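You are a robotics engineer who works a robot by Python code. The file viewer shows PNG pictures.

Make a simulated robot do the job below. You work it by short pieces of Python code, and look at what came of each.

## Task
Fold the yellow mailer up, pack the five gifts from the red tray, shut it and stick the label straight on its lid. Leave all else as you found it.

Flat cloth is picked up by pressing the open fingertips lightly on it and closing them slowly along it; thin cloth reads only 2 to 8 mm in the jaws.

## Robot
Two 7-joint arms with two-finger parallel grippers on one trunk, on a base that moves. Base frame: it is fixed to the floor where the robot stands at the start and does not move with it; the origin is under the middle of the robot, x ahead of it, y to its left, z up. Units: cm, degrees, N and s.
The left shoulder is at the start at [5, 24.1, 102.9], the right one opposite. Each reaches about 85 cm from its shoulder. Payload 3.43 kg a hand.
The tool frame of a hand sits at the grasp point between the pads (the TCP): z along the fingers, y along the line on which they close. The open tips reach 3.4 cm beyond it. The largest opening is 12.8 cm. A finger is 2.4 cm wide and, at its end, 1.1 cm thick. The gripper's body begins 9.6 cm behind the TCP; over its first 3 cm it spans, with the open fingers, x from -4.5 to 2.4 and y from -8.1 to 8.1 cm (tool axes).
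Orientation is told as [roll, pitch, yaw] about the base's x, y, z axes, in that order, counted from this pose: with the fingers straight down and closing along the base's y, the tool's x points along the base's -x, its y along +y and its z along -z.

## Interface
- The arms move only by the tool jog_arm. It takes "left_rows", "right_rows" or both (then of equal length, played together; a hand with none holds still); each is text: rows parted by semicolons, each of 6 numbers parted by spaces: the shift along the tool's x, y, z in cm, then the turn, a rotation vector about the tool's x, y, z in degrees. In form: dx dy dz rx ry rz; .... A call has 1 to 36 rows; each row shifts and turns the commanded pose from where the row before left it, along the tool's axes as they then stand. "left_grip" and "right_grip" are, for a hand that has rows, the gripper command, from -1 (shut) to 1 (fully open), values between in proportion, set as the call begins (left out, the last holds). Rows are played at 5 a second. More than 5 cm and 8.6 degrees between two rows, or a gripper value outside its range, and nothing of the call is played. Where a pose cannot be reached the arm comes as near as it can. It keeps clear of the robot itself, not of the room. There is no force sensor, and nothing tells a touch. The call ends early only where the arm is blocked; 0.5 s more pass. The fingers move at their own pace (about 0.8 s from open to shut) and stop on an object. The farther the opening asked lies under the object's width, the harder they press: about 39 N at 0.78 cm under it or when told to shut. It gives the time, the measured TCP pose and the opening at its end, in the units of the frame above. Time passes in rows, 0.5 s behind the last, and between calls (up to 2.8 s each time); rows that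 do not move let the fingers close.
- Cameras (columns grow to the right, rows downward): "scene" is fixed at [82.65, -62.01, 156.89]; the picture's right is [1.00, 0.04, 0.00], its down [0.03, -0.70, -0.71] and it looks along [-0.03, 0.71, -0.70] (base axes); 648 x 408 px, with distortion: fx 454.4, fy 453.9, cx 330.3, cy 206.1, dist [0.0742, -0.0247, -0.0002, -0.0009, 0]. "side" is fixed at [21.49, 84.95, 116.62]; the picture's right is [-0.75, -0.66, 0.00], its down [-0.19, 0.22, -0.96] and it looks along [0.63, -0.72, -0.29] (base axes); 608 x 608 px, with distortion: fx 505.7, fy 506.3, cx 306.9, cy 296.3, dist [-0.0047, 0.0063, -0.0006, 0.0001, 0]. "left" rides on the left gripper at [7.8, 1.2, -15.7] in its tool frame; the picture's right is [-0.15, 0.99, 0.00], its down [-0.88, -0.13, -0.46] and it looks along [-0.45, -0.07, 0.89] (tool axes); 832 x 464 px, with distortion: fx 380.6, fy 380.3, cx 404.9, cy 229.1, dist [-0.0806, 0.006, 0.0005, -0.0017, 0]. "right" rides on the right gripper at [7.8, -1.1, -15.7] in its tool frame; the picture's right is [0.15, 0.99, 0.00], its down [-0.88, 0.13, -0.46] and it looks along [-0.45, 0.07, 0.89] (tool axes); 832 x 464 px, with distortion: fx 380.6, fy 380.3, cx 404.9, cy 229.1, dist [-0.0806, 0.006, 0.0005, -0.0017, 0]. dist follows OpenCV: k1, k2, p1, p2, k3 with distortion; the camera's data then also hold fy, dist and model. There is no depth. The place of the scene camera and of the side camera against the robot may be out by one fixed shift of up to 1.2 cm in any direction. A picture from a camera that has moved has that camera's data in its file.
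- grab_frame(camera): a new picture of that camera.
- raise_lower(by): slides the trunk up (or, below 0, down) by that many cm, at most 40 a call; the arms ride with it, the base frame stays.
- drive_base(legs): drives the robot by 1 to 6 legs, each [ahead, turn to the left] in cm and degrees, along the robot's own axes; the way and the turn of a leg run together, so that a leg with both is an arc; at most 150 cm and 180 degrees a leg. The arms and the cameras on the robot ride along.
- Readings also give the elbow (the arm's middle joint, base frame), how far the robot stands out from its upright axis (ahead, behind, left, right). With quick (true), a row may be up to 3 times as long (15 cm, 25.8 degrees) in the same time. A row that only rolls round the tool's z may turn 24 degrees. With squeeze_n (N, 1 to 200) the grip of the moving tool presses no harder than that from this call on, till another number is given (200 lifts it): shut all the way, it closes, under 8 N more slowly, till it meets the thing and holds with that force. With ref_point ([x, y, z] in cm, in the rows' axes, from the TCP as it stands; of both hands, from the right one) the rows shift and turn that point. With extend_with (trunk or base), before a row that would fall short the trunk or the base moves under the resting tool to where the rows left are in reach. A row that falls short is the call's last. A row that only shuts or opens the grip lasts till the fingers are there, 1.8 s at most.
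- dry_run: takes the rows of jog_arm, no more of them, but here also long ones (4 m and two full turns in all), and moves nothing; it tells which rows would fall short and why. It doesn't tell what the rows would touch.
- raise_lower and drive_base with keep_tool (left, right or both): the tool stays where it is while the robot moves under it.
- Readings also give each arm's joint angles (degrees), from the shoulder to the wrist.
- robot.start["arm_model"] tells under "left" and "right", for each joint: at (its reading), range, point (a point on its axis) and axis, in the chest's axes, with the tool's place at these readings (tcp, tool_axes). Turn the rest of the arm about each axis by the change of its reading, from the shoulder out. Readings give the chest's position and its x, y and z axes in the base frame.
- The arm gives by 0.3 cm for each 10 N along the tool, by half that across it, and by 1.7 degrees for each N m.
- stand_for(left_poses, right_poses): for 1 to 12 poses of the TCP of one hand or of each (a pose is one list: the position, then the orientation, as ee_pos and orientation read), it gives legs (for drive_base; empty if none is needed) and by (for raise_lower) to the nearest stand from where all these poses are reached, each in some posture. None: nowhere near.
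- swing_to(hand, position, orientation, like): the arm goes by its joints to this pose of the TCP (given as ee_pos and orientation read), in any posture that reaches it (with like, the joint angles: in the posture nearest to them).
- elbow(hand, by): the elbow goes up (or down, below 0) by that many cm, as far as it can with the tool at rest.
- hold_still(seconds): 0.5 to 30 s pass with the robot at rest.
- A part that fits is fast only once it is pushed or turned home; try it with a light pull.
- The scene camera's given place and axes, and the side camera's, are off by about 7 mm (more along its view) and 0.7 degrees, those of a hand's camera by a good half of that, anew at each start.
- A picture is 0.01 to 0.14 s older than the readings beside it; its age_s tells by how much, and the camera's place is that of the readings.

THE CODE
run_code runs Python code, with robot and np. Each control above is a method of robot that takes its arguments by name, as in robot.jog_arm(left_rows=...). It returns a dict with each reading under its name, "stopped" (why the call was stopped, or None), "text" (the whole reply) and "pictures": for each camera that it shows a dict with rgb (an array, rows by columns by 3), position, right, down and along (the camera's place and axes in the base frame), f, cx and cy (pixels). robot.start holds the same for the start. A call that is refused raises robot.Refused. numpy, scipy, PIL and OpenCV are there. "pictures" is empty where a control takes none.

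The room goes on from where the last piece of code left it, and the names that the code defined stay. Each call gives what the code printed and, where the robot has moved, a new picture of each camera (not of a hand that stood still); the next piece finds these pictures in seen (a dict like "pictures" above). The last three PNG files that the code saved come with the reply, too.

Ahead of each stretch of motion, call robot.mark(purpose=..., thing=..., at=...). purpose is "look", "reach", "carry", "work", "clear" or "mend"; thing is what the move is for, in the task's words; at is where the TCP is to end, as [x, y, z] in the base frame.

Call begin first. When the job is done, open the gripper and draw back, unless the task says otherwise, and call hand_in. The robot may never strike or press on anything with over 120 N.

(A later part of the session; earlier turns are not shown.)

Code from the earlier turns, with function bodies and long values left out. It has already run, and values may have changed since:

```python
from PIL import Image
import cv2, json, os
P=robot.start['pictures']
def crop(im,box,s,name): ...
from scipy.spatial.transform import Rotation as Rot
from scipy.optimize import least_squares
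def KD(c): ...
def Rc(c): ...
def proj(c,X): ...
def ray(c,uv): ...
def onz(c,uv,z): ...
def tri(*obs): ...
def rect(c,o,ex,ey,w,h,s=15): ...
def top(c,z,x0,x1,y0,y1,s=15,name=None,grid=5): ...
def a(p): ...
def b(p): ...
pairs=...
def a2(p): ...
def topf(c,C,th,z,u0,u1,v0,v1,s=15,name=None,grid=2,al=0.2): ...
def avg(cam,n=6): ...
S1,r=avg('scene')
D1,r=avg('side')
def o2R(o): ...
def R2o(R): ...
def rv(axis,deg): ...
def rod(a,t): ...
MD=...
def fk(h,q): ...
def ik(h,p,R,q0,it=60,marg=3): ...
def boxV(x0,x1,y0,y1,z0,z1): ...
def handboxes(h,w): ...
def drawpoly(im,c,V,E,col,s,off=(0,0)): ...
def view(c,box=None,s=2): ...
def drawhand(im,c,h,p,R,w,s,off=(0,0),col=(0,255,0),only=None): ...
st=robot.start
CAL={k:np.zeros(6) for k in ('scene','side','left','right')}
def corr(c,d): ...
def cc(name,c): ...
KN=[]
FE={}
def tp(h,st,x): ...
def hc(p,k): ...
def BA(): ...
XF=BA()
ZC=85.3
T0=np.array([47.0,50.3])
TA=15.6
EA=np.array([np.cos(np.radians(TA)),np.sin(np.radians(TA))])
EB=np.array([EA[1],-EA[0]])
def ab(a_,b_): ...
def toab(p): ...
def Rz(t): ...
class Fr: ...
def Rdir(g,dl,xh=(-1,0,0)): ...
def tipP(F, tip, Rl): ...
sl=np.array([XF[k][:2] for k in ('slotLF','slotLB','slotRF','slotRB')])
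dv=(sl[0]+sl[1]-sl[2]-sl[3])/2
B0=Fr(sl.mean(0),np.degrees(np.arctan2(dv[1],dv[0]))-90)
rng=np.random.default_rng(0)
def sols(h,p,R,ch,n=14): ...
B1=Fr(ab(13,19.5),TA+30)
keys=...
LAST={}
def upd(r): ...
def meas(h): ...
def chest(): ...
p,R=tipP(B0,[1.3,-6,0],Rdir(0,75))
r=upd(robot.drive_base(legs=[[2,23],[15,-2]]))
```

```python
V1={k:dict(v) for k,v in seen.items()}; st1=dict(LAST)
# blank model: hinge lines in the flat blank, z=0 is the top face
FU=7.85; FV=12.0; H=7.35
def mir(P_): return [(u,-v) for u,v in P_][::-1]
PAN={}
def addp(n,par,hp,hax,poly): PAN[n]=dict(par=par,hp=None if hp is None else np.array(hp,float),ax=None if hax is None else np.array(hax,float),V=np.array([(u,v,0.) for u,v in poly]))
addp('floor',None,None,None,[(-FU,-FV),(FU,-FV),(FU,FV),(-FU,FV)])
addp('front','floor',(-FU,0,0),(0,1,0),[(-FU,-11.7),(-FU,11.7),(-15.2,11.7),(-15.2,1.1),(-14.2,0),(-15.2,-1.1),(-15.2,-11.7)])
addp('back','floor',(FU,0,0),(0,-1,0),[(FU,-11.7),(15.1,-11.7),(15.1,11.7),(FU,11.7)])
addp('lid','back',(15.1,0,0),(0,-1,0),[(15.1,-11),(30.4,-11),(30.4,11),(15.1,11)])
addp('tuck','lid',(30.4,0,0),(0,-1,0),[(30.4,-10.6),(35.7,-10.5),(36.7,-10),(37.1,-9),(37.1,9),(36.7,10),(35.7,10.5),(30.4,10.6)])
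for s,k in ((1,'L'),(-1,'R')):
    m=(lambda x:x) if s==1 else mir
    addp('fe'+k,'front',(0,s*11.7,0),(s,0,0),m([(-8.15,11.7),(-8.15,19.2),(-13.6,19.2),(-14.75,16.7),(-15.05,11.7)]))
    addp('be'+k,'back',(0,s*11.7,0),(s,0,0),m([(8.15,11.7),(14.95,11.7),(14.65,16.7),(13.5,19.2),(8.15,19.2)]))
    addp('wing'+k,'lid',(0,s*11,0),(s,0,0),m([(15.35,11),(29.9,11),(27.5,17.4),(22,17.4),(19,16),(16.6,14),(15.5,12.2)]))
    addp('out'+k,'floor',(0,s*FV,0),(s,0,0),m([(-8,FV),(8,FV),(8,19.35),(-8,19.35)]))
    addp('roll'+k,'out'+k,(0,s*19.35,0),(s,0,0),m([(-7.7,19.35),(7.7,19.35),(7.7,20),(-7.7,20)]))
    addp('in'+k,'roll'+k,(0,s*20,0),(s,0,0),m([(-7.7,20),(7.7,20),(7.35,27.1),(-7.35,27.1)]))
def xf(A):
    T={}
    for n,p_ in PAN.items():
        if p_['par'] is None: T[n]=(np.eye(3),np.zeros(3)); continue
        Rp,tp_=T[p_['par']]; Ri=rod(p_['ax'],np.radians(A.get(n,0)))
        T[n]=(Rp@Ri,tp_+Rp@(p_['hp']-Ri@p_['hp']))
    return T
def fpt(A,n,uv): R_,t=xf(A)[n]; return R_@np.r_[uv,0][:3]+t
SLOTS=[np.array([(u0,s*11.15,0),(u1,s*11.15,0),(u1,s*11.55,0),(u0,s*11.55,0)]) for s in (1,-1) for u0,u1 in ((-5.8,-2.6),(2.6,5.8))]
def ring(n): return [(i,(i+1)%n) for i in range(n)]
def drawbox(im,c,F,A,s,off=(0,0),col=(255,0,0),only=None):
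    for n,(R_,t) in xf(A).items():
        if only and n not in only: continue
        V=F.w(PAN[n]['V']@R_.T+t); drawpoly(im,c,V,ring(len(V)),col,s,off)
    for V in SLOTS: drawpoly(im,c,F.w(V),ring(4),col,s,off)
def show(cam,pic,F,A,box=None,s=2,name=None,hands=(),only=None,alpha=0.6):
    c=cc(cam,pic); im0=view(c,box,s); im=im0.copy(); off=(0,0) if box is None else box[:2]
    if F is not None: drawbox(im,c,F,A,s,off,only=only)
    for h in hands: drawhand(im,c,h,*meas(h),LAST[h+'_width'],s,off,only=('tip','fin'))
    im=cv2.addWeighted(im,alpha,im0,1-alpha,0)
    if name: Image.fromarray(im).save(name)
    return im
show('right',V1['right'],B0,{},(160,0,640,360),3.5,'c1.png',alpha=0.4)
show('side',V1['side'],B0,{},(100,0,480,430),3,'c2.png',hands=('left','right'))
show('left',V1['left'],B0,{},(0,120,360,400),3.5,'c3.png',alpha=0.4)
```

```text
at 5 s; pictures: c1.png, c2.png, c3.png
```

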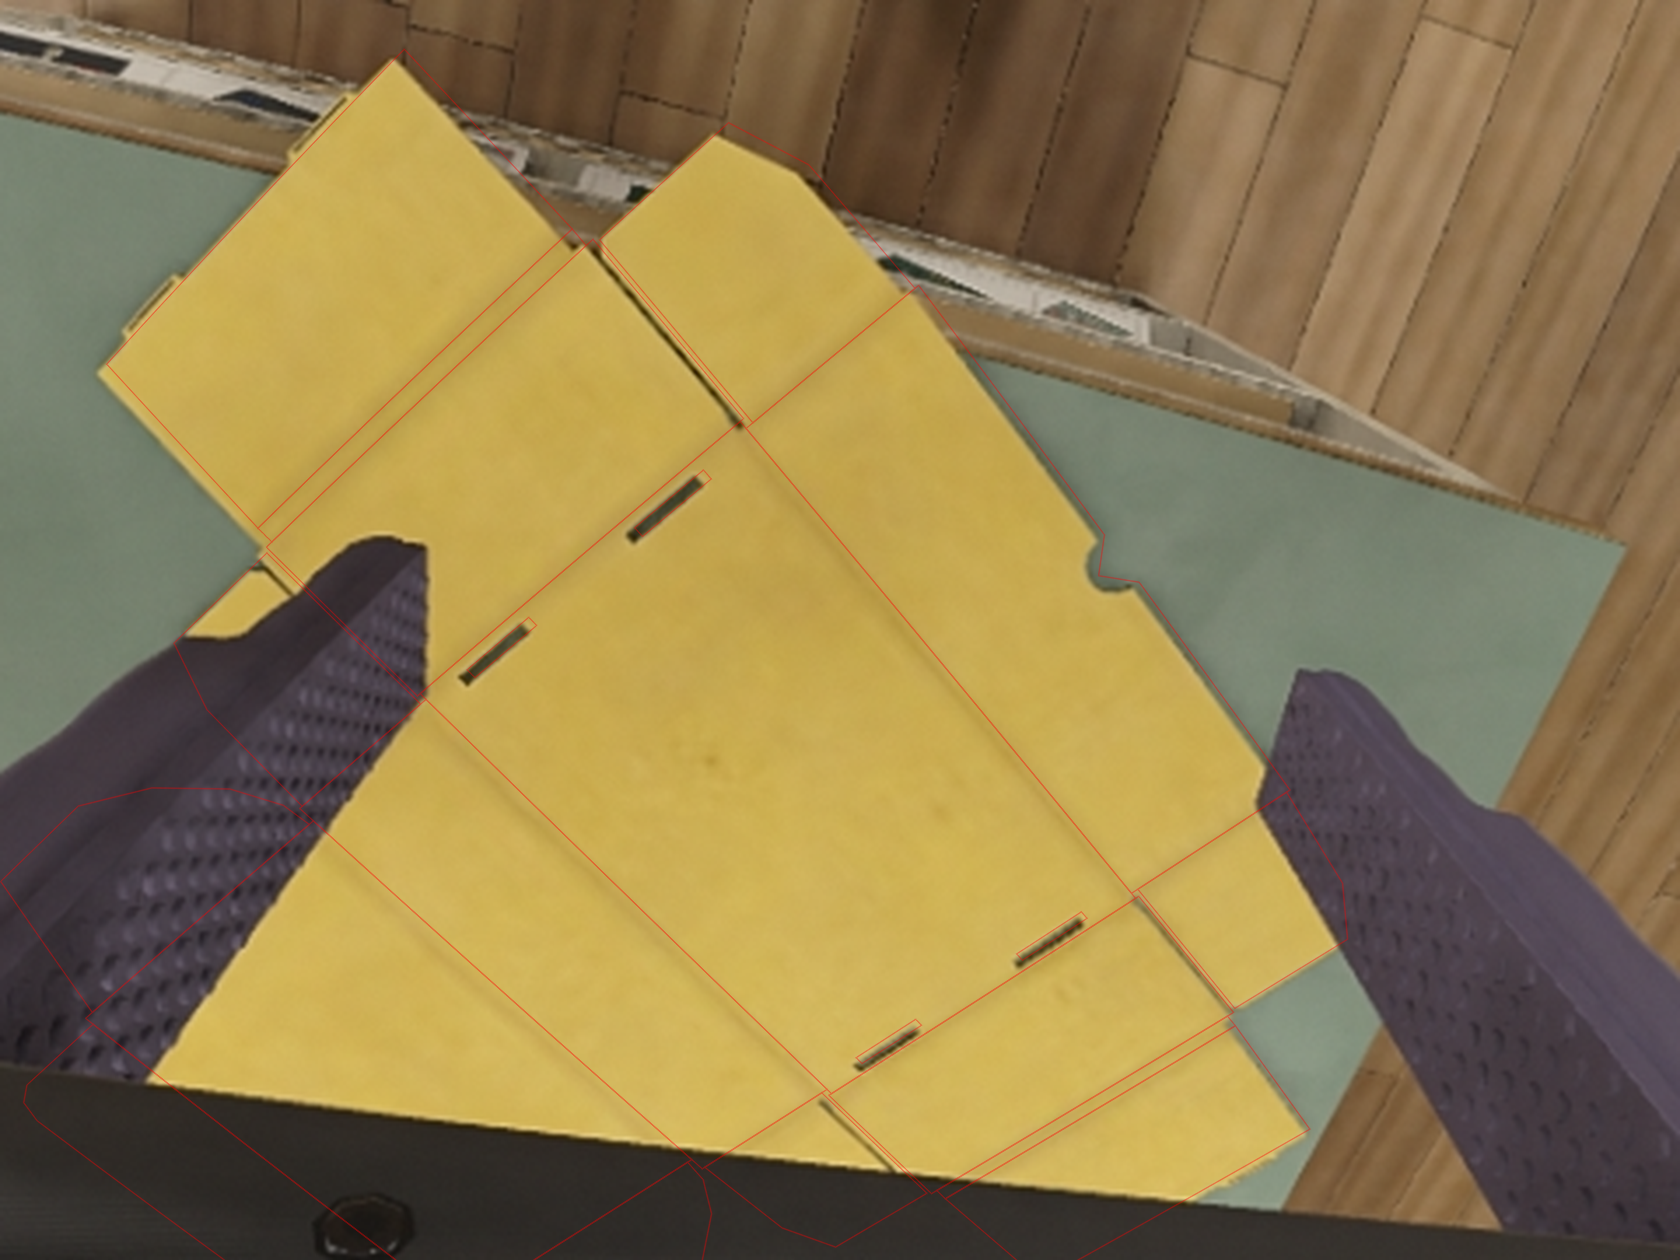

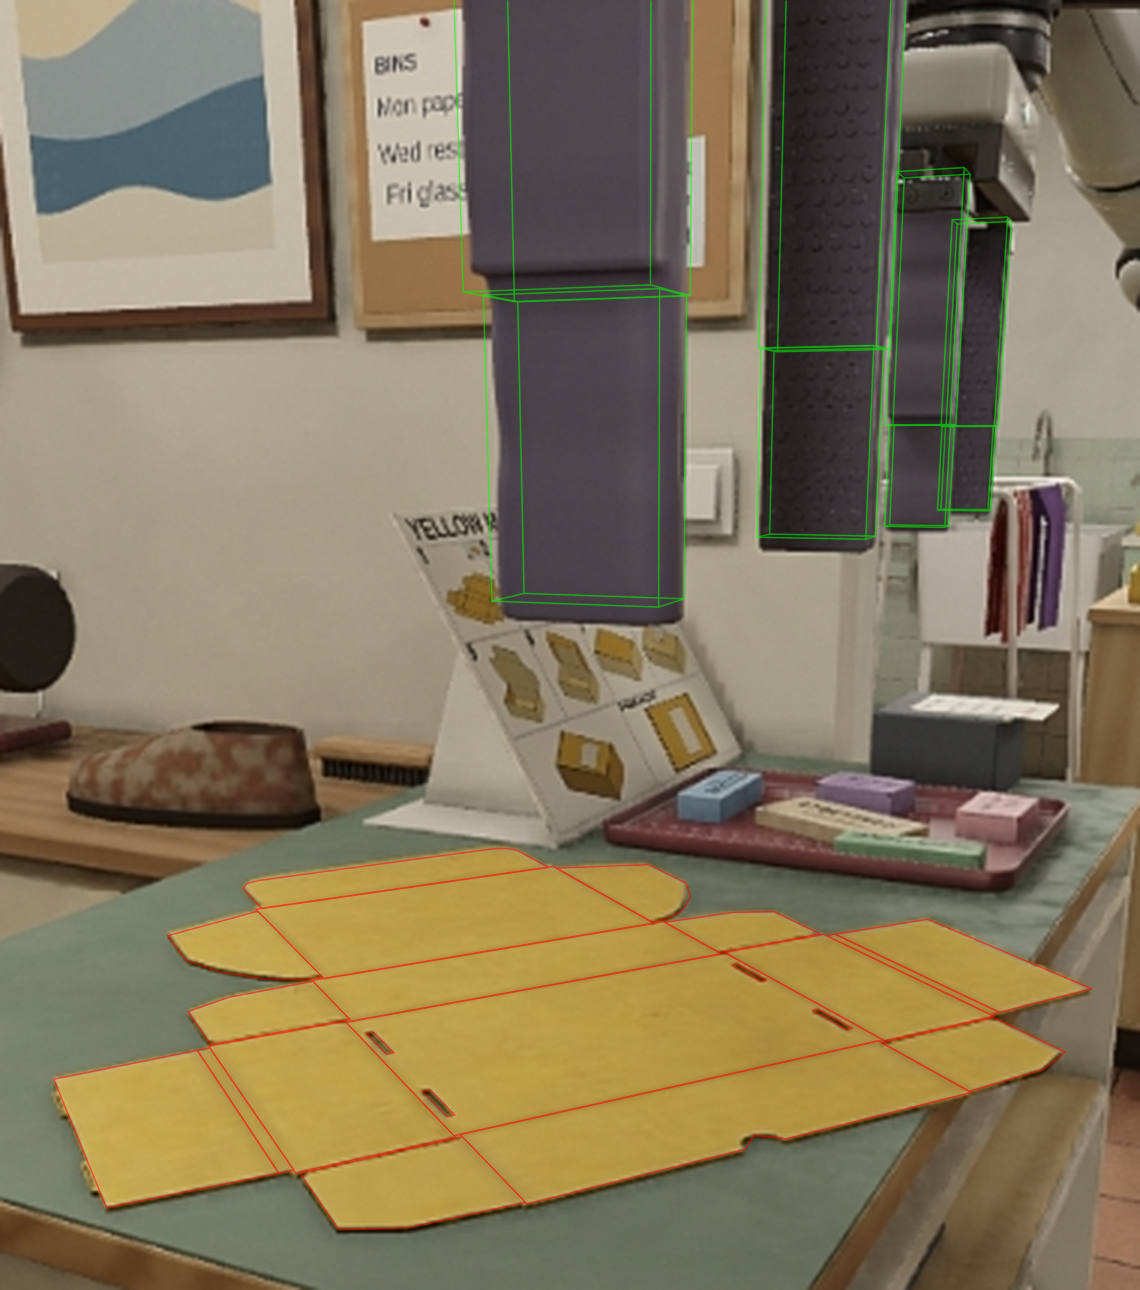

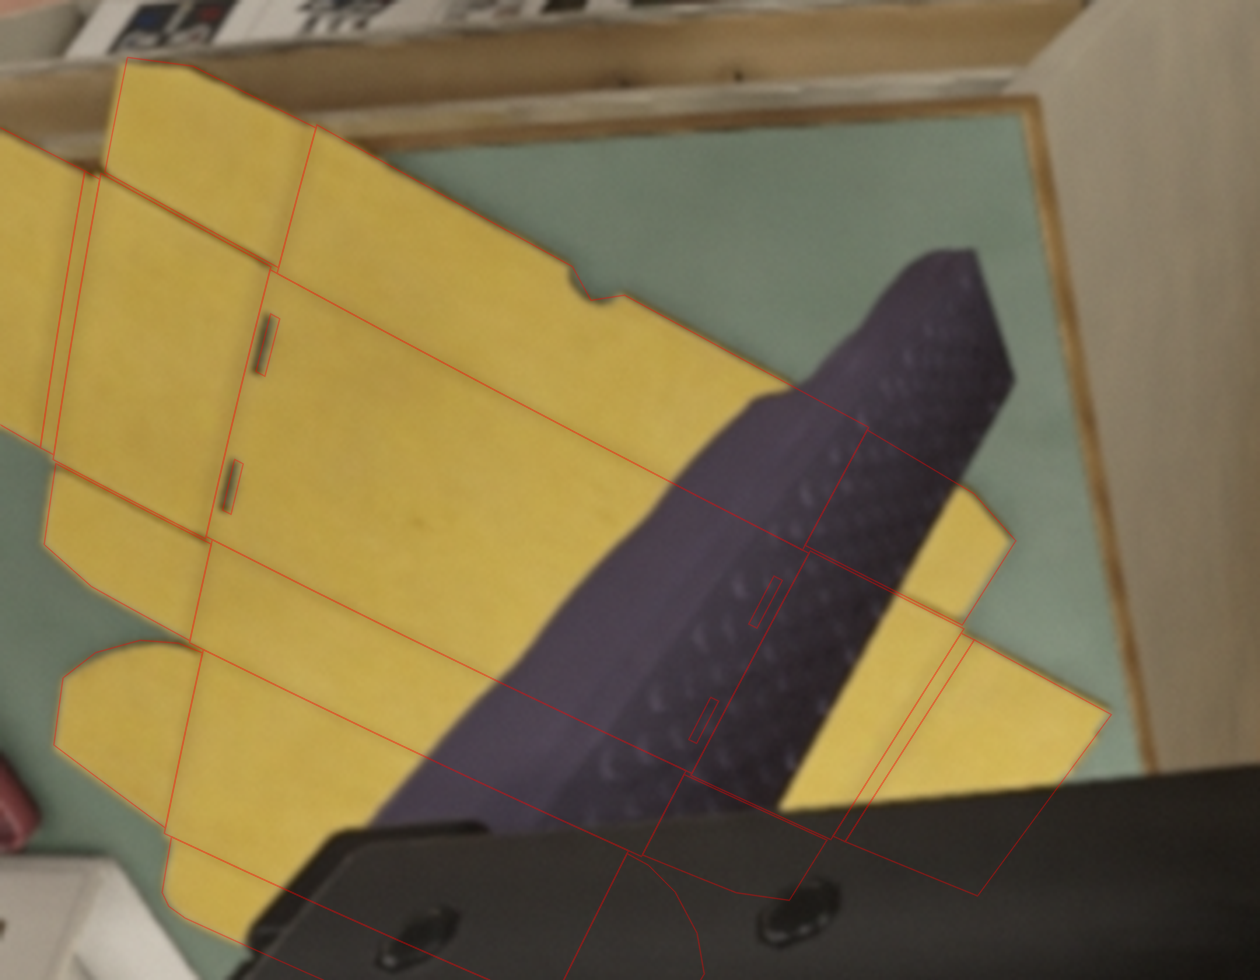

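```python
def un(p,off,s): return ((p[0]+.5)/s-.5+off[0],(p[1]+.5)/s-.5+off[1])
for k,p in dict(slotRF=(665,510),slotRB=(495,655),slotLF=(1049,944),slotLB=(887,1050),innerRF=(394,59),earRF=(715,135),innerLF=(1309,1131),tabFL=(1626,545)).items(): FE[k].append(('right',V1['right'],un(p,(160,0),3.5),0.8))
for k,p in dict(slotRF=(265,345),slotRB=(230,487),innerLF=(1112,714),earRF=(126,58),earLF=(1015,541),lidR=(54,746),tabFL=(1023,113)).items(): FE[k].append(('left',V1['left'],un(p,(0,120),3.5),0.8))
c=cc('side',V1['side'])
for h,y,off in (('left',7.0,(3/3,16/3)),('left',-6.9,(0,12/3)),('right',7,(0,2/3)),('right',-7,(0,1/3))):
    X=tp(h,st1,[0,y,3.4]); KN.append(('side',V1['side'],X,proj(c,X)+off,2 if h=='left' else 1))
XF=BA()
for k,v in XF.items(): print(k,v)
sl=np.array([XF[k][:2] for k in ('slotLF','slotLB','slotRF','slotRB')]); dv=(sl[0]+sl[1]-sl[2]-sl[3])/2
B0=Fr(sl.mean(0),np.degrees(np.arctan2(dv[1],dv[0]))-90); print(B0,np.linalg.norm(dv))
from scipy.spatial.transform import Slerp
from scipy.interpolate import PchipInterpolator
CMD={h:meas(h) for h in ('left','right')}
def rotdeg(A,B): return np.degrees(np.linalg.norm(Rot.from_matrix(A.T@B).as_rotvec()))
def mkpath(start,wps,ease=True,tipz=3.4):
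    """wps: (p,R,speed cm/row[,deg/row]); straight between way points, about the fingertip; eased at both ends"""
    Ps=[start[0]+tipz*start[1][:,2]]+[w[0]+tipz*w[1][:,2] for w in wps]; Rs=[start[1]]+[w[1] for w in wps]
    T=[0]
    for i,w in enumerate(wps):
        dg=w[3] if len(w)>3 else min(7,2.2*w[2]+1)
        T.append(T[-1]+max(np.linalg.norm(Ps[i+1]-Ps[i])/w[2],rotdeg(Rs[i],Rs[i+1])/dg,1e-3))
    T=np.array(T); n=int(np.ceil(T[-1]))+(1 if ease else 0)
    wt=np.ones(n)
    if ease and n>2: wt[0]=wt[-1]=0.5
    t=np.minimum(np.cumsum(wt)/wt.sum()*T[-1],T[-1])
    Pp=np.stack([np.interp(t,T,np.array(Ps)[:,k]) for k in range(3)],1); RR=Slerp(T,Rot.from_matrix(np.array(Rs)))(t).as_matrix()
    return [(p-tipz*R[:,2],R) for p,R in zip(Pp,RR)]
def torows(start,poses):
    p0,R0_=start; out=[]
    for p,R in poses:
        out.append(' '.join('%.3f'%x for x in np.r_[R0_.T@(p-p0),np.degrees(Rot.from_matrix(R0_.T@R).as_rotvec())])); p0,R0_=p,R
    return '; '.join(out)
def dry(h,poses):
    step=max(1,int(np.ceil(len(poses)/36))); ps=poses[::-1][::step][::-1]
    r=robot.dry_run(**{h+'_rows':torows(CMD[h],ps)}); print(r['text']); return r
def gcmd(w): return float(np.clip(w/6.4-1,-1,1))
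def rep():
    for h in ('left','right'):
        p,R=meas(h); print(h,'meas',p,'dev',p-CMD[h][0],'rot',np.degrees(Rot.from_matrix(R@CMD[h][1].T).as_rotvec()),'w',LAST[h+'_width'],'q',np.round(LAST[h+'_joint angles']),'elb',LAST[h+'_elbow'])
    print('t',LAST['clock'],'chest z',LAST['chest position'][2])
def play(L=None,R=None,lw=None,rw=None,**kw):
    n=max(len(L or []),len(R or [])); D={}
    for h,ps in (('left',L),('right',R)):
        if ps: D[h]=list(ps)+[ps[-1]]*(n-len(ps))
    k=int(np.ceil(n/36)); m=int(np.ceil(n/k))
    for i in range(0,n,m):
        args=dict(kw)
        for h,ps in D.items():
            args[h+'_rows']=torows(CMD[h],ps[i:i+m]); w=lw if h=='left' else rw
            if w is not None and i==0: args[h+'_grip']=gcmd(w)
        r=upd(robot.jog_arm(**args))
        for h,ps in D.items(): CMD[h]=ps[i:i+m][-1]
        if r['stopped']: print('STOPPED',r['stopped'],r['text']); rep(); raise RuntimeError('stopped')
    extra=[l for l in r['text'].split('\n') if l.split(':')[0] not in robot.start]
    if extra: print(extra)
    rep(); return r
def mark(pu,th,p): robot.mark(purpose=pu,thing=th,at=[round(float(x),1) for x in p])
def holdP(F,dl,press=0,u=1.3,v=-6):
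    lean=np.radians(90-dl); return tipP(F,[u+1.2*np.cos(lean)-1.04,v,1.1*np.sin(lean)-press],Rdir(0,dl))
B1=Fr(ab(11,23),TA+50)
def lerpF(Fa,Fb,t): return Fr(Fa.c+(Fb.c-Fa.c)*t,Fa.th+(Fb.th-Fa.th)*t)
pa=mkpath(CMD['right'],[(*holdP(B0,78,-4),3.5),(*holdP(B0,78,-0.6),1.5)])
pb=mkpath(pa[-1],[(*holdP(lerpF(B0,B1,t),78-18*t,0.2),1.5,4) for t in np.linspace(0,1,10)])
print(len(pa),len(pb)); dry('right',pa+pb)
```

```text
rms 0.5892781013120357 {'scene': array([ 0.03,  0.94,  0.14, -0.09,  0.05, -0.19]), 'side': array([ 0.23,  0.83, -0.21, -0.09,  0.32, -0.23]), 'left': array([ 0.05,  0.03,  0.46,  0.47, -0.26,  0.15]), 'right': array([-0.25,  0.2 ,  0.79, -0.16, -0.5 ,  0.01])} [-0.09 -0.21 -0.73]
slotLF [71.54 41.18 85.29]
slotLB [79.37 38.19 85.3 ]
slotRF [63.32 19.88 85.21]
slotRB [71.16 16.87 85.28]
innerLF [74.16 57.02 85.33]
innerLB [87.76 51.83 85.43]
innerRF [54.81  6.3  85.14]
lidL [103.45  35.25  85.43]
lidR [90.93  2.96 85.27]
notch [57.83 34.29 85.4 ]
earLF [65.63 51.83 85.2 ]
earRF [51.93 15.88 85.11]
tabFL [46.98 50.42 84.71]
Fr(c=[71.35 29.03 85.3 ], th=-21.09; ab=[17.73 27.04], rel=-36.7) 22.839234833385373
11 24
every row is in reach
at 5 s; pictures: scene, side
```

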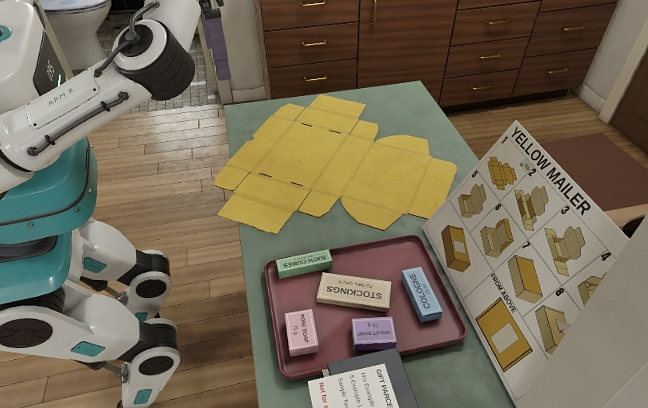

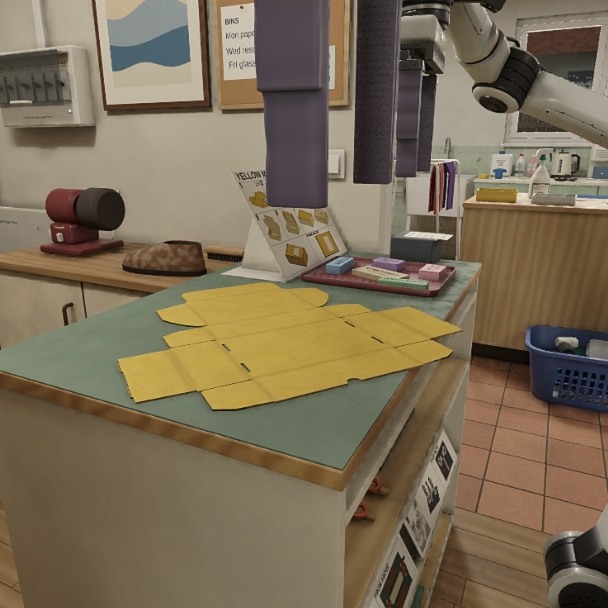

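```python
pa=mkpath(CMD['right'],[(*holdP(B0,78,-4),3.5),(*holdP(B0,78,-0.8),1.6),(*holdP(B0,78,0.2),0.6)])
mark('reach','yellow mailer',pa[-1][0])
r=play(R=pa,rw=7.3)
def look(F,A,sb=(190,60,470,270),db=(40,170,520,490),hands=('left','right'),extra=None,ss=4,ds=2.5):
    V={k:robot.grab_frame(camera=k)['pictures'][k] for k in ('scene','side')+((extra,) if extra else ())}
    show('scene',V['scene'],F,A,sb,ss,'c1.png',hands=hands,alpha=0.5); show('side',V['side'],F,A,db,ds,'c2.png',hands=hands,alpha=0.5)
    if extra: show(extra,V[extra],F,A,None,1.7,'c3.png',alpha=0.5)
    return V
V=look(B0,{},extra='right')
```

```text
["right joints allow a turn about the tool's z of: [70.0, -270.0]"]
left meas [ 37.95  62.94 116.91] dev [0.   0.01 0.03] rot [0. 0. 0.] w 12.8 q [ -17.  128.   30.   79.  125. -103.    9.] elb [9.88, 55.36, 132.37]
right meas [69.91 23.01 88.87] dev [ 0.04 -0.16  0.22] rot [ 0.06 -0.13 -0.09] w 7.3 q [  94.    5. -101.   65.   86.  -84.  103.] elb [58.1, -4.0, 115.93]
t 7.6 chest z 113.96
at 8 s; pictures: scene, right, side, c1.png, c2.png, c3.png
```

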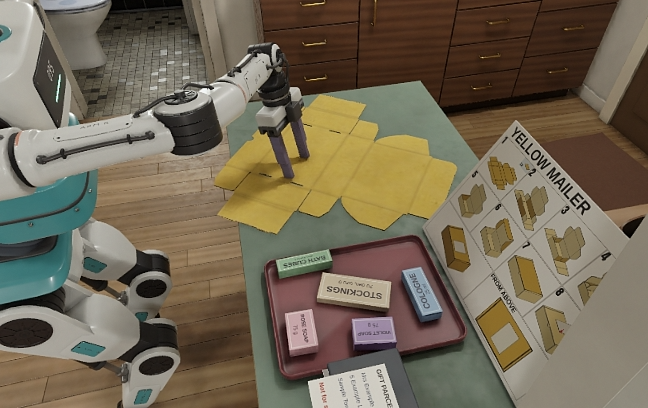

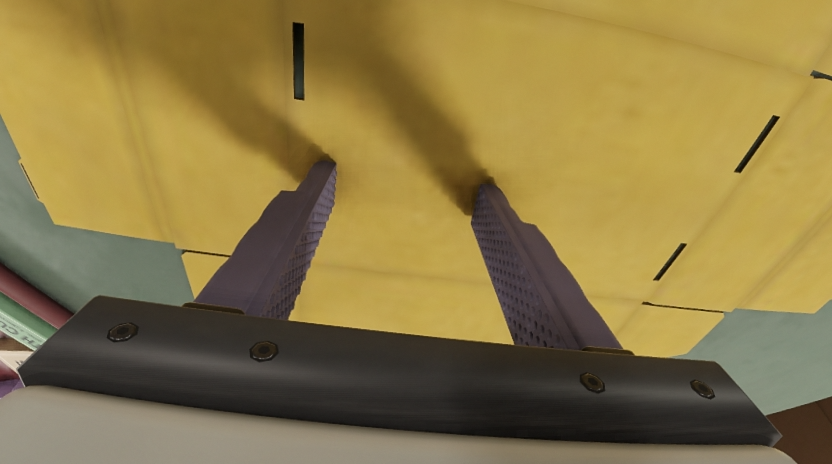

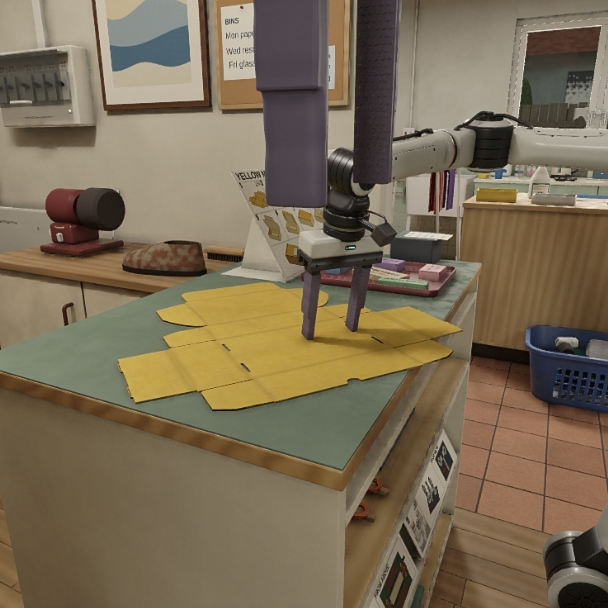

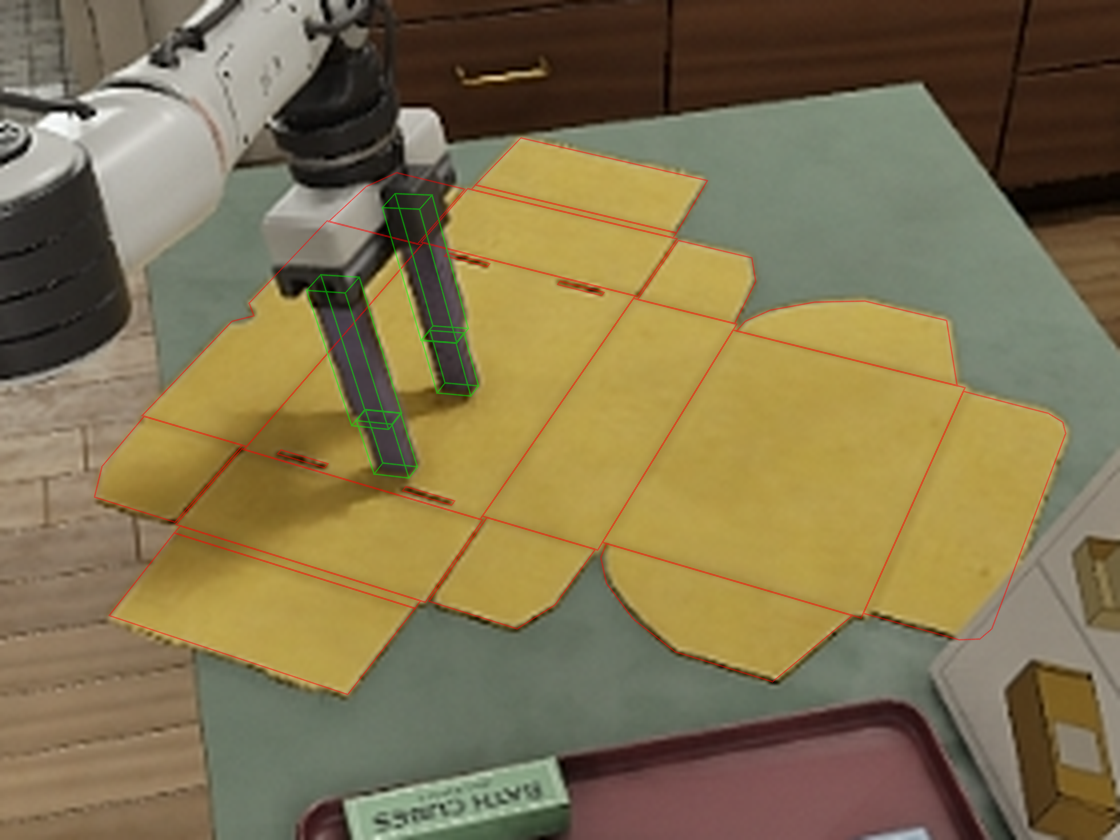

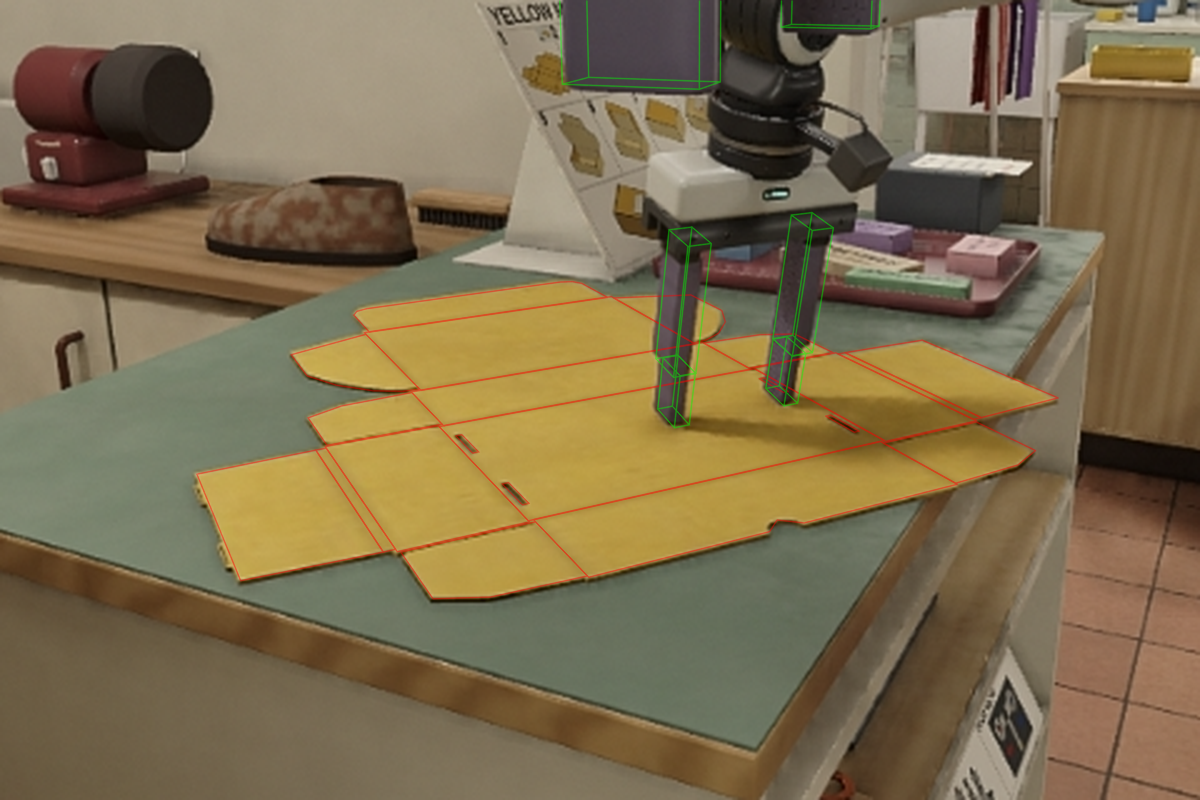

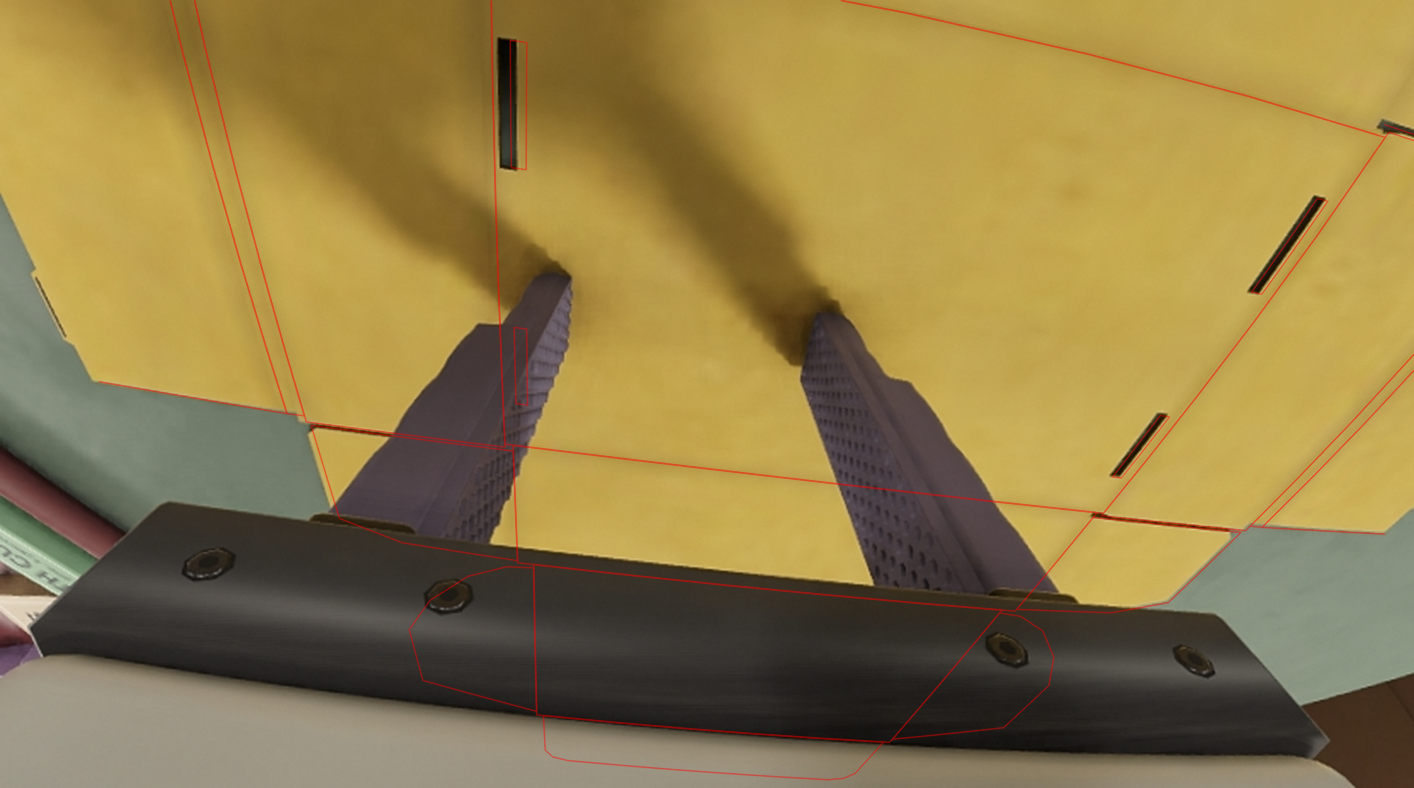

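```python
pb=mkpath(CMD['right'],[(*holdP(lerpF(B0,B1,t),78-18*t,0.3),1.5,4) for t in np.linspace(0,0.25,4)])
mark('carry','yellow mailer',holdP(B1,60)[0])
r=play(R=pb)
V=look(lerpF(B0,B1,0.25),{},extra='right')
```

```text
["right joints allow a turn about the tool's z of: [80.0, -260.0]"]
left meas [ 38.02  62.88 116.92] dev [ 0.07 -0.05  0.04] rot [ 0.04 -0.09  0.  ] w 12.8 q [ -17.  128.   30.   78.  125. -104.    9.] elb [9.66, 55.04, 132.29]
right meas [69.84 23.63 88.88] dev [-0.12  0.08  0.31] rot [-0.1  -0.1  -0.51] w 7.31 q [  96.    8. -104.   74.   83.  -79.   88.] elb [58.81, -5.49, 116.33]
t 9.3 chest z 113.55
at 9 s; pictures: scene, right, side, c1.png, c2.png, c3.png
```

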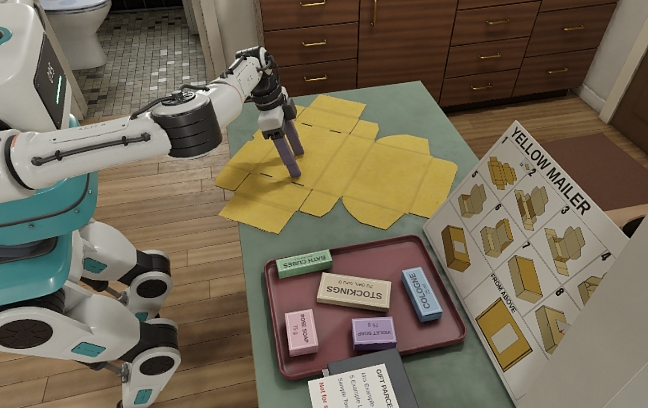

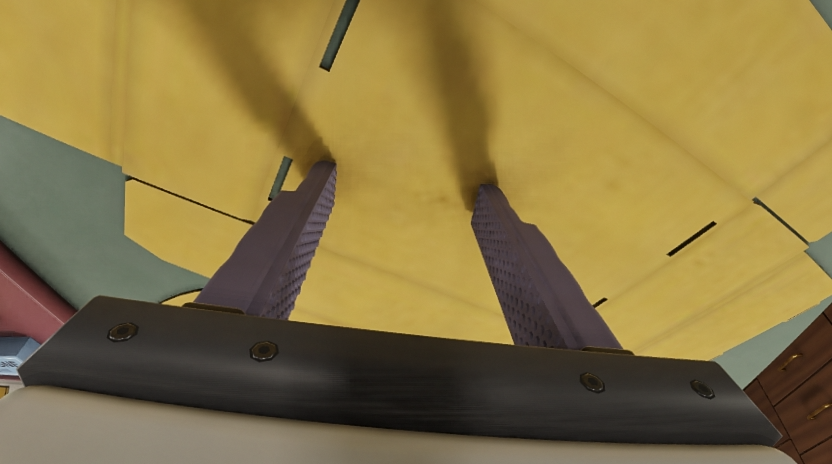

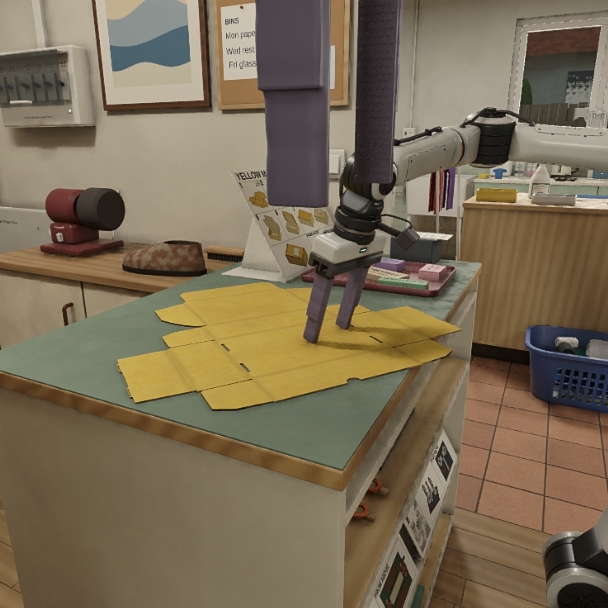

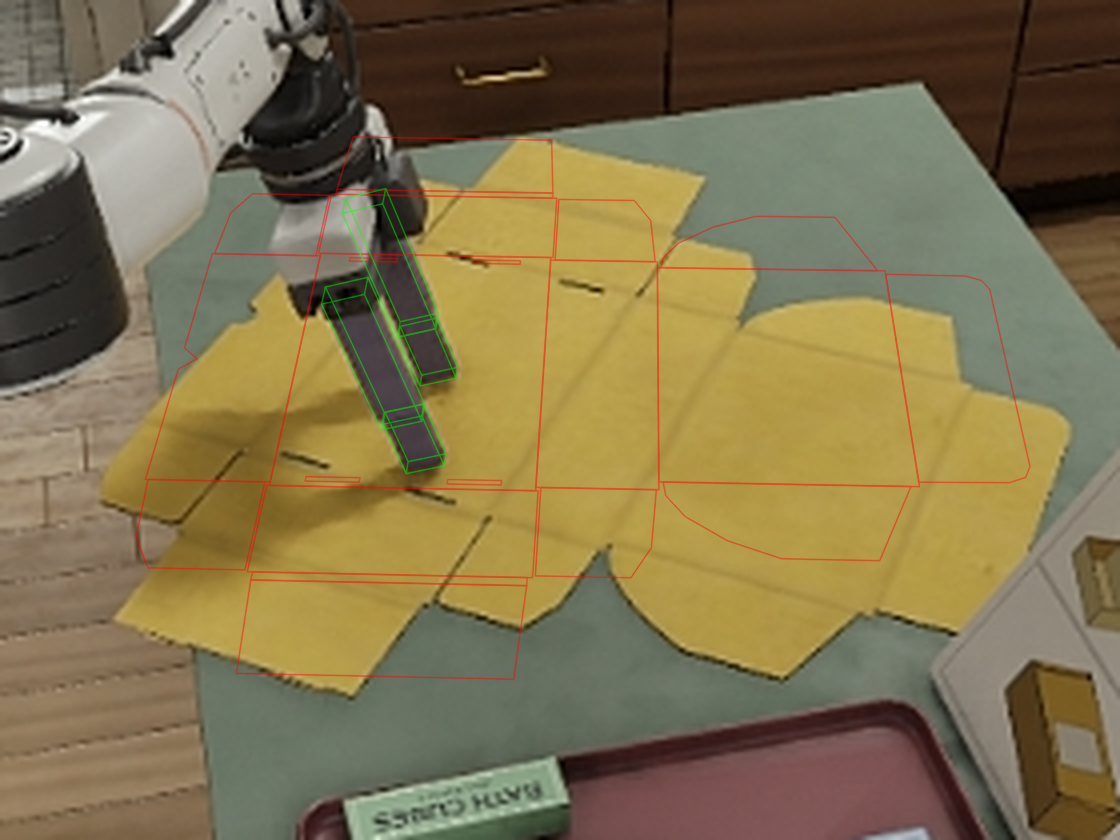

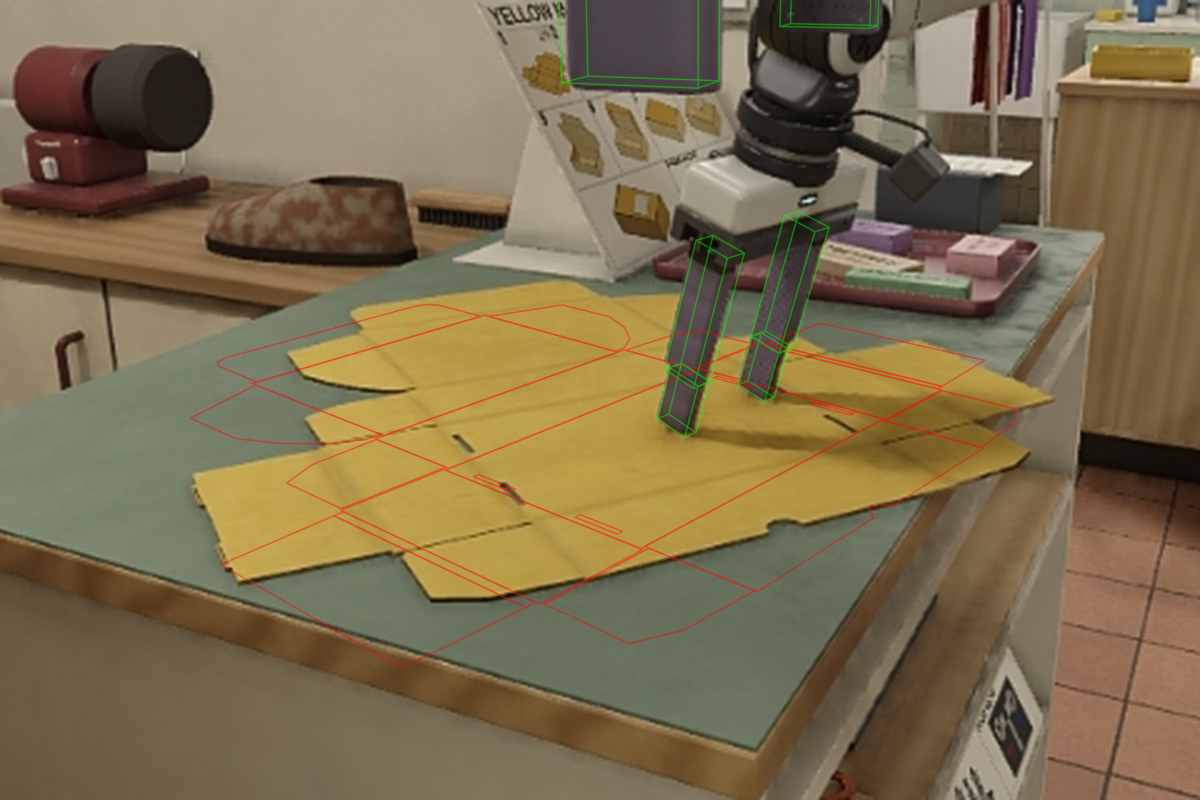

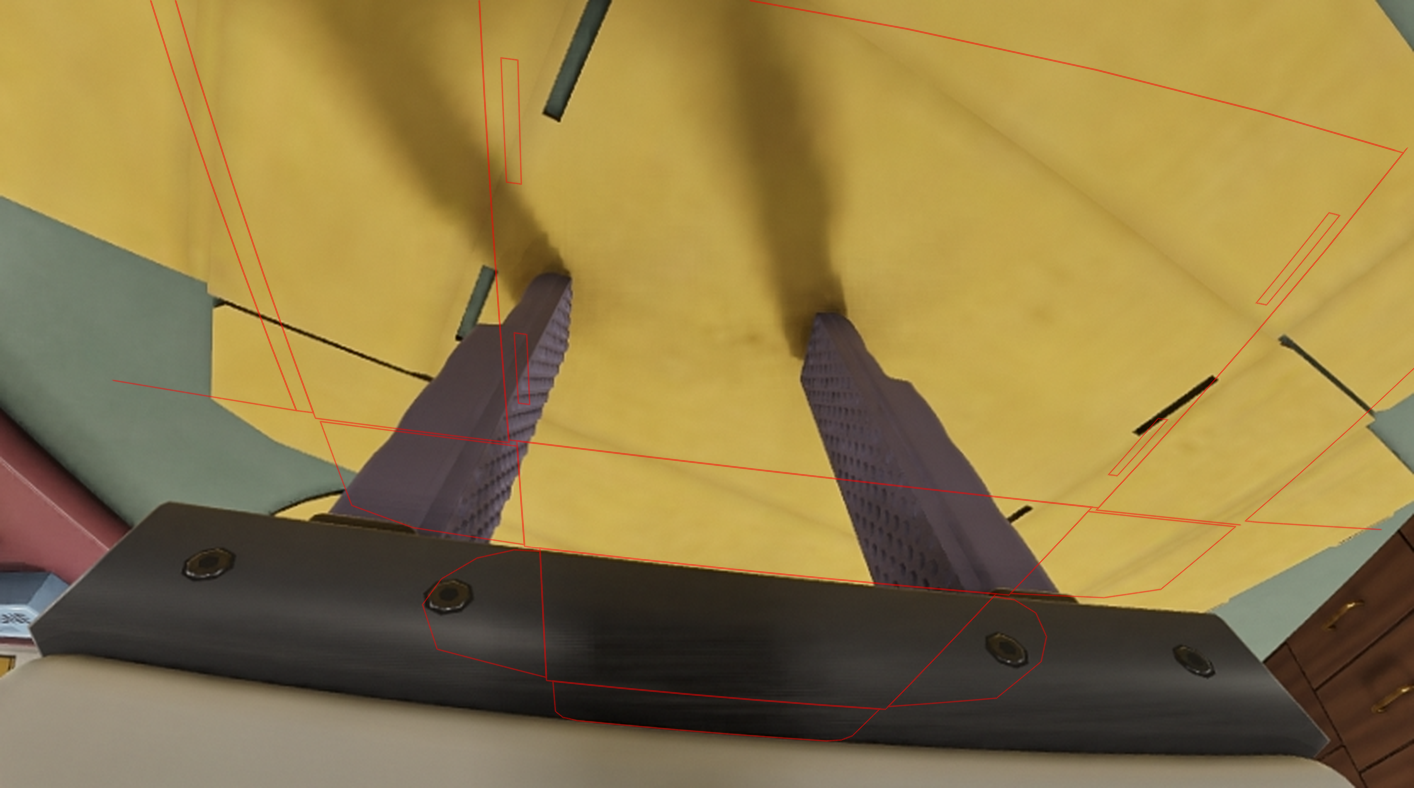

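```python
from scipy.ndimage import map_coordinates, gaussian_filter
def yel(rgb):
    f=rgb.astype(float)+1; s=f.sum(2); return np.clip(((f[...,0]+f[...,1]-2*f[...,2])/s-0.25)/0.2,0,1)*np.clip(((f[...,0]/f[...,1])-0.95)/0.1,0,1)*np.clip((1.5-(f[...,0]/f[...,1]))/0.1,0,1)
def fitF(obs,A={},F0=None,free=(),verbose=True):
    """obs: (cam,pic,panel,(u,v),pixel)"""
    cs={id(o[1]):cc(o[0],o[1]) for o in obs}
    def un_(x): 
        A2=dict(A); A2.update(dict(zip(free,x[3:]))); return Fr(x[:2],x[2]),A2
    def res(x):
        F,A2=un_(x); T=xf(A2)
        return np.concatenate([proj(cs[id(o[1])],F.w(T[o[2]][0]@np.r_[o[3],0][:3]+T[o[2]][1]))-o[4] for o in obs])
    s=least_squares(res,np.r_[F0.c[:2],F0.th,[A.get(k,0) for k in free]],loss='soft_l1')
    F,A2=un_(s.x)
    if verbose: print(F,{k:round(float(A2[k]),1) for k in free},'res',np.round(s.fun,1))
    return F,A2
sc=lambda p:un(p,(190,60),4); sd=lambda p:un(p,(40,170),2.5)
B0b,_=fitF([('scene',V['scene'],'floor',(-4.2,11.4),sc((467,259))),('scene',V['scene'],'floor',(4.2,11.4),sc((581,286))),('scene',V['scene'],'floor',(-4.2,-11.4),sc((306,460))),('scene',V['scene'],'floor',(4.2,-11.4),sc((431,497))),
 ('side',V['side'],'floor',(-4.2,11.4),sd((511,493))),('side',V['side'],'floor',(4.2,11.4),sd((463,443))),('side',V['side'],'floor',(-4.2,-11.4),sd((839,423)))],F0=B0)
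B2=Fr(ab(7.5,24),B0b.th)
RA=np.c_[[0,1,0],[0,0,1],[1,0,0]].astype(float)
def fwP(F,ang,v=-2.6,dep=-10.7,dz=0):
    Rw=rv([0,1,0],ang); hp=np.array([-FU,0,0]); return tipP(F,hp+Rw@(np.array([dep,v,-0.1])-hp)+[0,0,dz],Rw@RA)
B1=Fr(ab(11,23),TA+50)
pl=mkpath(CMD['left'],[(*tipP(B2,[-19,1,7],rv([0,1,0],25)@RA),3.5),(*fwP(B2,0,dep=-17),2.5),(*fwP(B2,0),1.5)])
pl2=mkpath(pl[-1],[(*fwP(B2,t),2,7) for t in range(15,91,15)]+[(*fwP(lerpF(B2,B1,t),90,dz=.3),2,6) for t in (0.25,.5,.75,1)]+[(*fwP(B1,125),2,6)])
def sim(h,poses,q0=None,every=3):
    ch=chest(); q=np.array(LAST[h+'_joint angles'] if q0 is None else q0,float)
    for i,(p,R) in enumerate(poses):
        q,e,er=ik(h,ch.l(p),ch.R.T@R,q)
        if i%every==0 or i==len(poses)-1 or e>.2: pts=fk(h,q)[2]; print(i,q.round(),'elb',pts[3].round(),'wr',pts[5].round(),round(e,1),round(er,1))
    return q
print(len(pl),len(pl2)); sim('left',pl+pl2); dry('left',pl); dry('left',pl+pl2)
```

```text
Fr(c=[71.51 29.11 85.3 ], th=-20.77; ab=[17.91 27.  ], rel=-36.4) {} res [ 0.4 -0.2  0.3  0.1 -0.1 -0.4  0.2 -0.5  0.4  0.1  0.1  0.2  0.1 -0.3]
30 35
0 [ -15.  127.   30.   83.  124. -102.    9.] elb [12. 48. 18.] wr [40. 44. 26.] 0.0 0.0
3 [ -6. 117.  30. 106. 114. -93.   8.] elb [ 8. 51. 15.] wr [35. 39. 23.] 0.0 0.0
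6 [  1. 105.  29. 125. 103. -88.   4.] elb [ 7. 54.  9.] wr [29. 36. 18.] 0.0 0.0
9 [  6.  87.  28. 141.  89. -90.  -5.] elb [ 7. 55. -0.] wr [24. 34. 12.] 0.0 0.0
10 [ 14.  80.  21. 141.  86. -92. -12.] elb [ 8. 55. -4.] wr [24. 34. 11.] 0.8 2.8
11 [ 18.  69.  19. 141.  83. -98. -22.] elb [10. 53. -9.] wr [24. 35. 10.] 1.6 5.5
12 [  16.   60.   23.  141.   81. -101.  -32.] elb [ 11.  51. -14.] wr [24. 36.  8.] 2.3 7.9
13 [  11.   53.   27.  141.   80. -101.  -44.] elb [ 10.  49. -17.] wr [24. 37.  6.] 2.9 9.7
14 [  5.  47.  31. 141.  79. -98. -57.] elb [  9.  47. -20.] wr [24. 39.  4.] 3.3 11.0
15 [ -2.  41.  34. 141.  80. -93. -70.] elb [  6.  45. -23.] wr [24. 40.  1.] 3.5 11.6
16 [ -9.  37.  36. 141.  81. -86. -83.] elb [  3.  44. -24.] wr [23. 40. -2.] 3.4 11.5
17 [-17.  35.  36. 141.  83. -78. -95.] elb [ -1.  43. -24.] wr [22. 40. -5.] 3.2 10.8
18 [ -23.   34.   34.  141.   84.  -70. -106.] elb [ -3.  42. -24.] wr [22. 40. -8.] 2.9 9.5
19 [ -28.   34.   32.  141.   86.  -63. -117.] elb [ -5.  42. -23.] wr [ 21.  39. -10.] 2.4 7.9
20 [ -31.   35.   28.  141.   86.  -58. -125.] elb [ -6.  43. -22.] wr [ 21.  38. -11.] 1.8 6.1
21 [ -38.   30.   24.  141.   87.  -49. -137.] elb [-10.  40. -22.] wr [ 19.  37. -15.] 1.1 3.7
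24 [ -26.  -20.   34.  130.   85.  -83. -169.] elb [ -7.  15. -27.] wr [ 17.  33. -25.] 0.9 4.8
25 [ -26.  -20.   31.  129.   83.  -81. -169.] elb [ -6.  14. -27.] wr [ 18.  32. -26.] 1.0 5.5
26 [ -26.  -20.   29.  128.   81.  -78. -169.] elb [ -6.  14. -27.] wr [ 19.  31. -26.] 0.9 5.3
27 [ -25.  -20.   26.  128.   79.  -76. -169.] elb [ -6.  14. -27.] wr [ 20.  30. -26.] 0.9 5.0
28 [ -24.  -20.   23.  127.   77.  -74. -169.] elb [ -5.  14. -28.] wr [ 21.  29. -26.] 0.8 4.8
29 [ -24.  -20.   22.  126.   76.  -73. -169.] elb [ -5.  14. -28.] wr [ 21.  29. -26.] 0.8 4.6
30 [ -24.  -20.   22.  128.   74.  -72. -169.] elb [ -5.  14. -28.] wr [ 21.  29. -26.] 0.4 2.2
33 [ -18.  -16.   14.  141.   46.  -83. -144.] elb [ -2.  16. -29.] wr [ 23.  27. -16.] 0.0 0.1
34 [ -12.   -9.   10.  141.   40.  -88. -133.] elb [  1.  20. -30.] wr [ 25.  26. -14.] 0.8 1.7
35 [  -4.   -2.    3.  141.   35.  -95. -120.] elb [  5.  23. -31.] wr [ 27.  25. -11.] 1.0 2.2
36 [   4.    3.   -4.  141.   31. -104. -110.] elb [  9.  25. -31.] wr [28. 23. -7.] 0.6 1.4
39 [  37.   26.  -33.  131.   49. -111.  -71.] elb [ 23.  37. -22.] wr [33. 17. -1.] 0.0 0.0
42 [  65.   25.  -58.  109.   71. -112.  -59.] elb [ 31.  36. -11.] wr [41. 10.  1.] 0.0 0.0
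45 [  71.   20.  -63.  102.   75. -112.  -45.] elb [33. 33. -9.] wr [43.  7.  2.] 0.0 0.0
48 [  71.   16.  -64.   97.   74. -112.  -27.] elb [34. 31. -9.] wr [43.  4.  2.] 0.0 0.0
51 [  72.   11.  -64.   91.   71. -112.  -11.] elb [35. 28. -9.] wr [45.  2.  2.] 0.0 0.0
54 [  73.    6.  -63.   83.   68. -111.    2.] elb [35. 26. -8.] wr [47.  0.  2.] 0.0 0.0
57 [  74.    2.  -62.   73.   65. -110.   14.] elb [35. 23. -8.] wr [50. -1.  2.] 0.0 0.0
60 [  73.    3.  -55.   62.   72. -108.    7.] elb [35. 24. -8.] wr [55.  4.  1.] 0.0 0.0
63 [  73.    1.  -49.   42.   81. -108.   -7.] elb [35. 23. -8.] wr [61. 10. -3.] 0.0 0.0
64 [  74.    0.  -49.   37.   82. -108.  -10.] elb [35. 23. -7.] wr [62. 10. -4.] 0.0 0.0
left hand would fall short: row 11, 12, 13, 14, 15, 16, 17, 18, 19, 20, 21, 22, 23, 24, 25, 26 (row 11: joint 4 at its end (1 is at the shoulder); short by 0.6 cm and 2.0 degrees; another posture of the arm reaches the last pose; with extend_with the robot looks for a place from which the rows are in reach)
left hand would fall short: row 6, 7, 8, 9, 10, 11, 12, 13, 14, 15, 16, 17, 18, 19, 20, 26, 27, 28, 29, 30, 31, 32, 33 (row 6: joint 4 at its end (1 is at the shoulder); short by 0.6 cm and 2.0 degrees; another posture of the arm reaches the last pose; with extend_with the robot looks for a place from which the rows are in reach)
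at 9 s; pictures: scene, side
```

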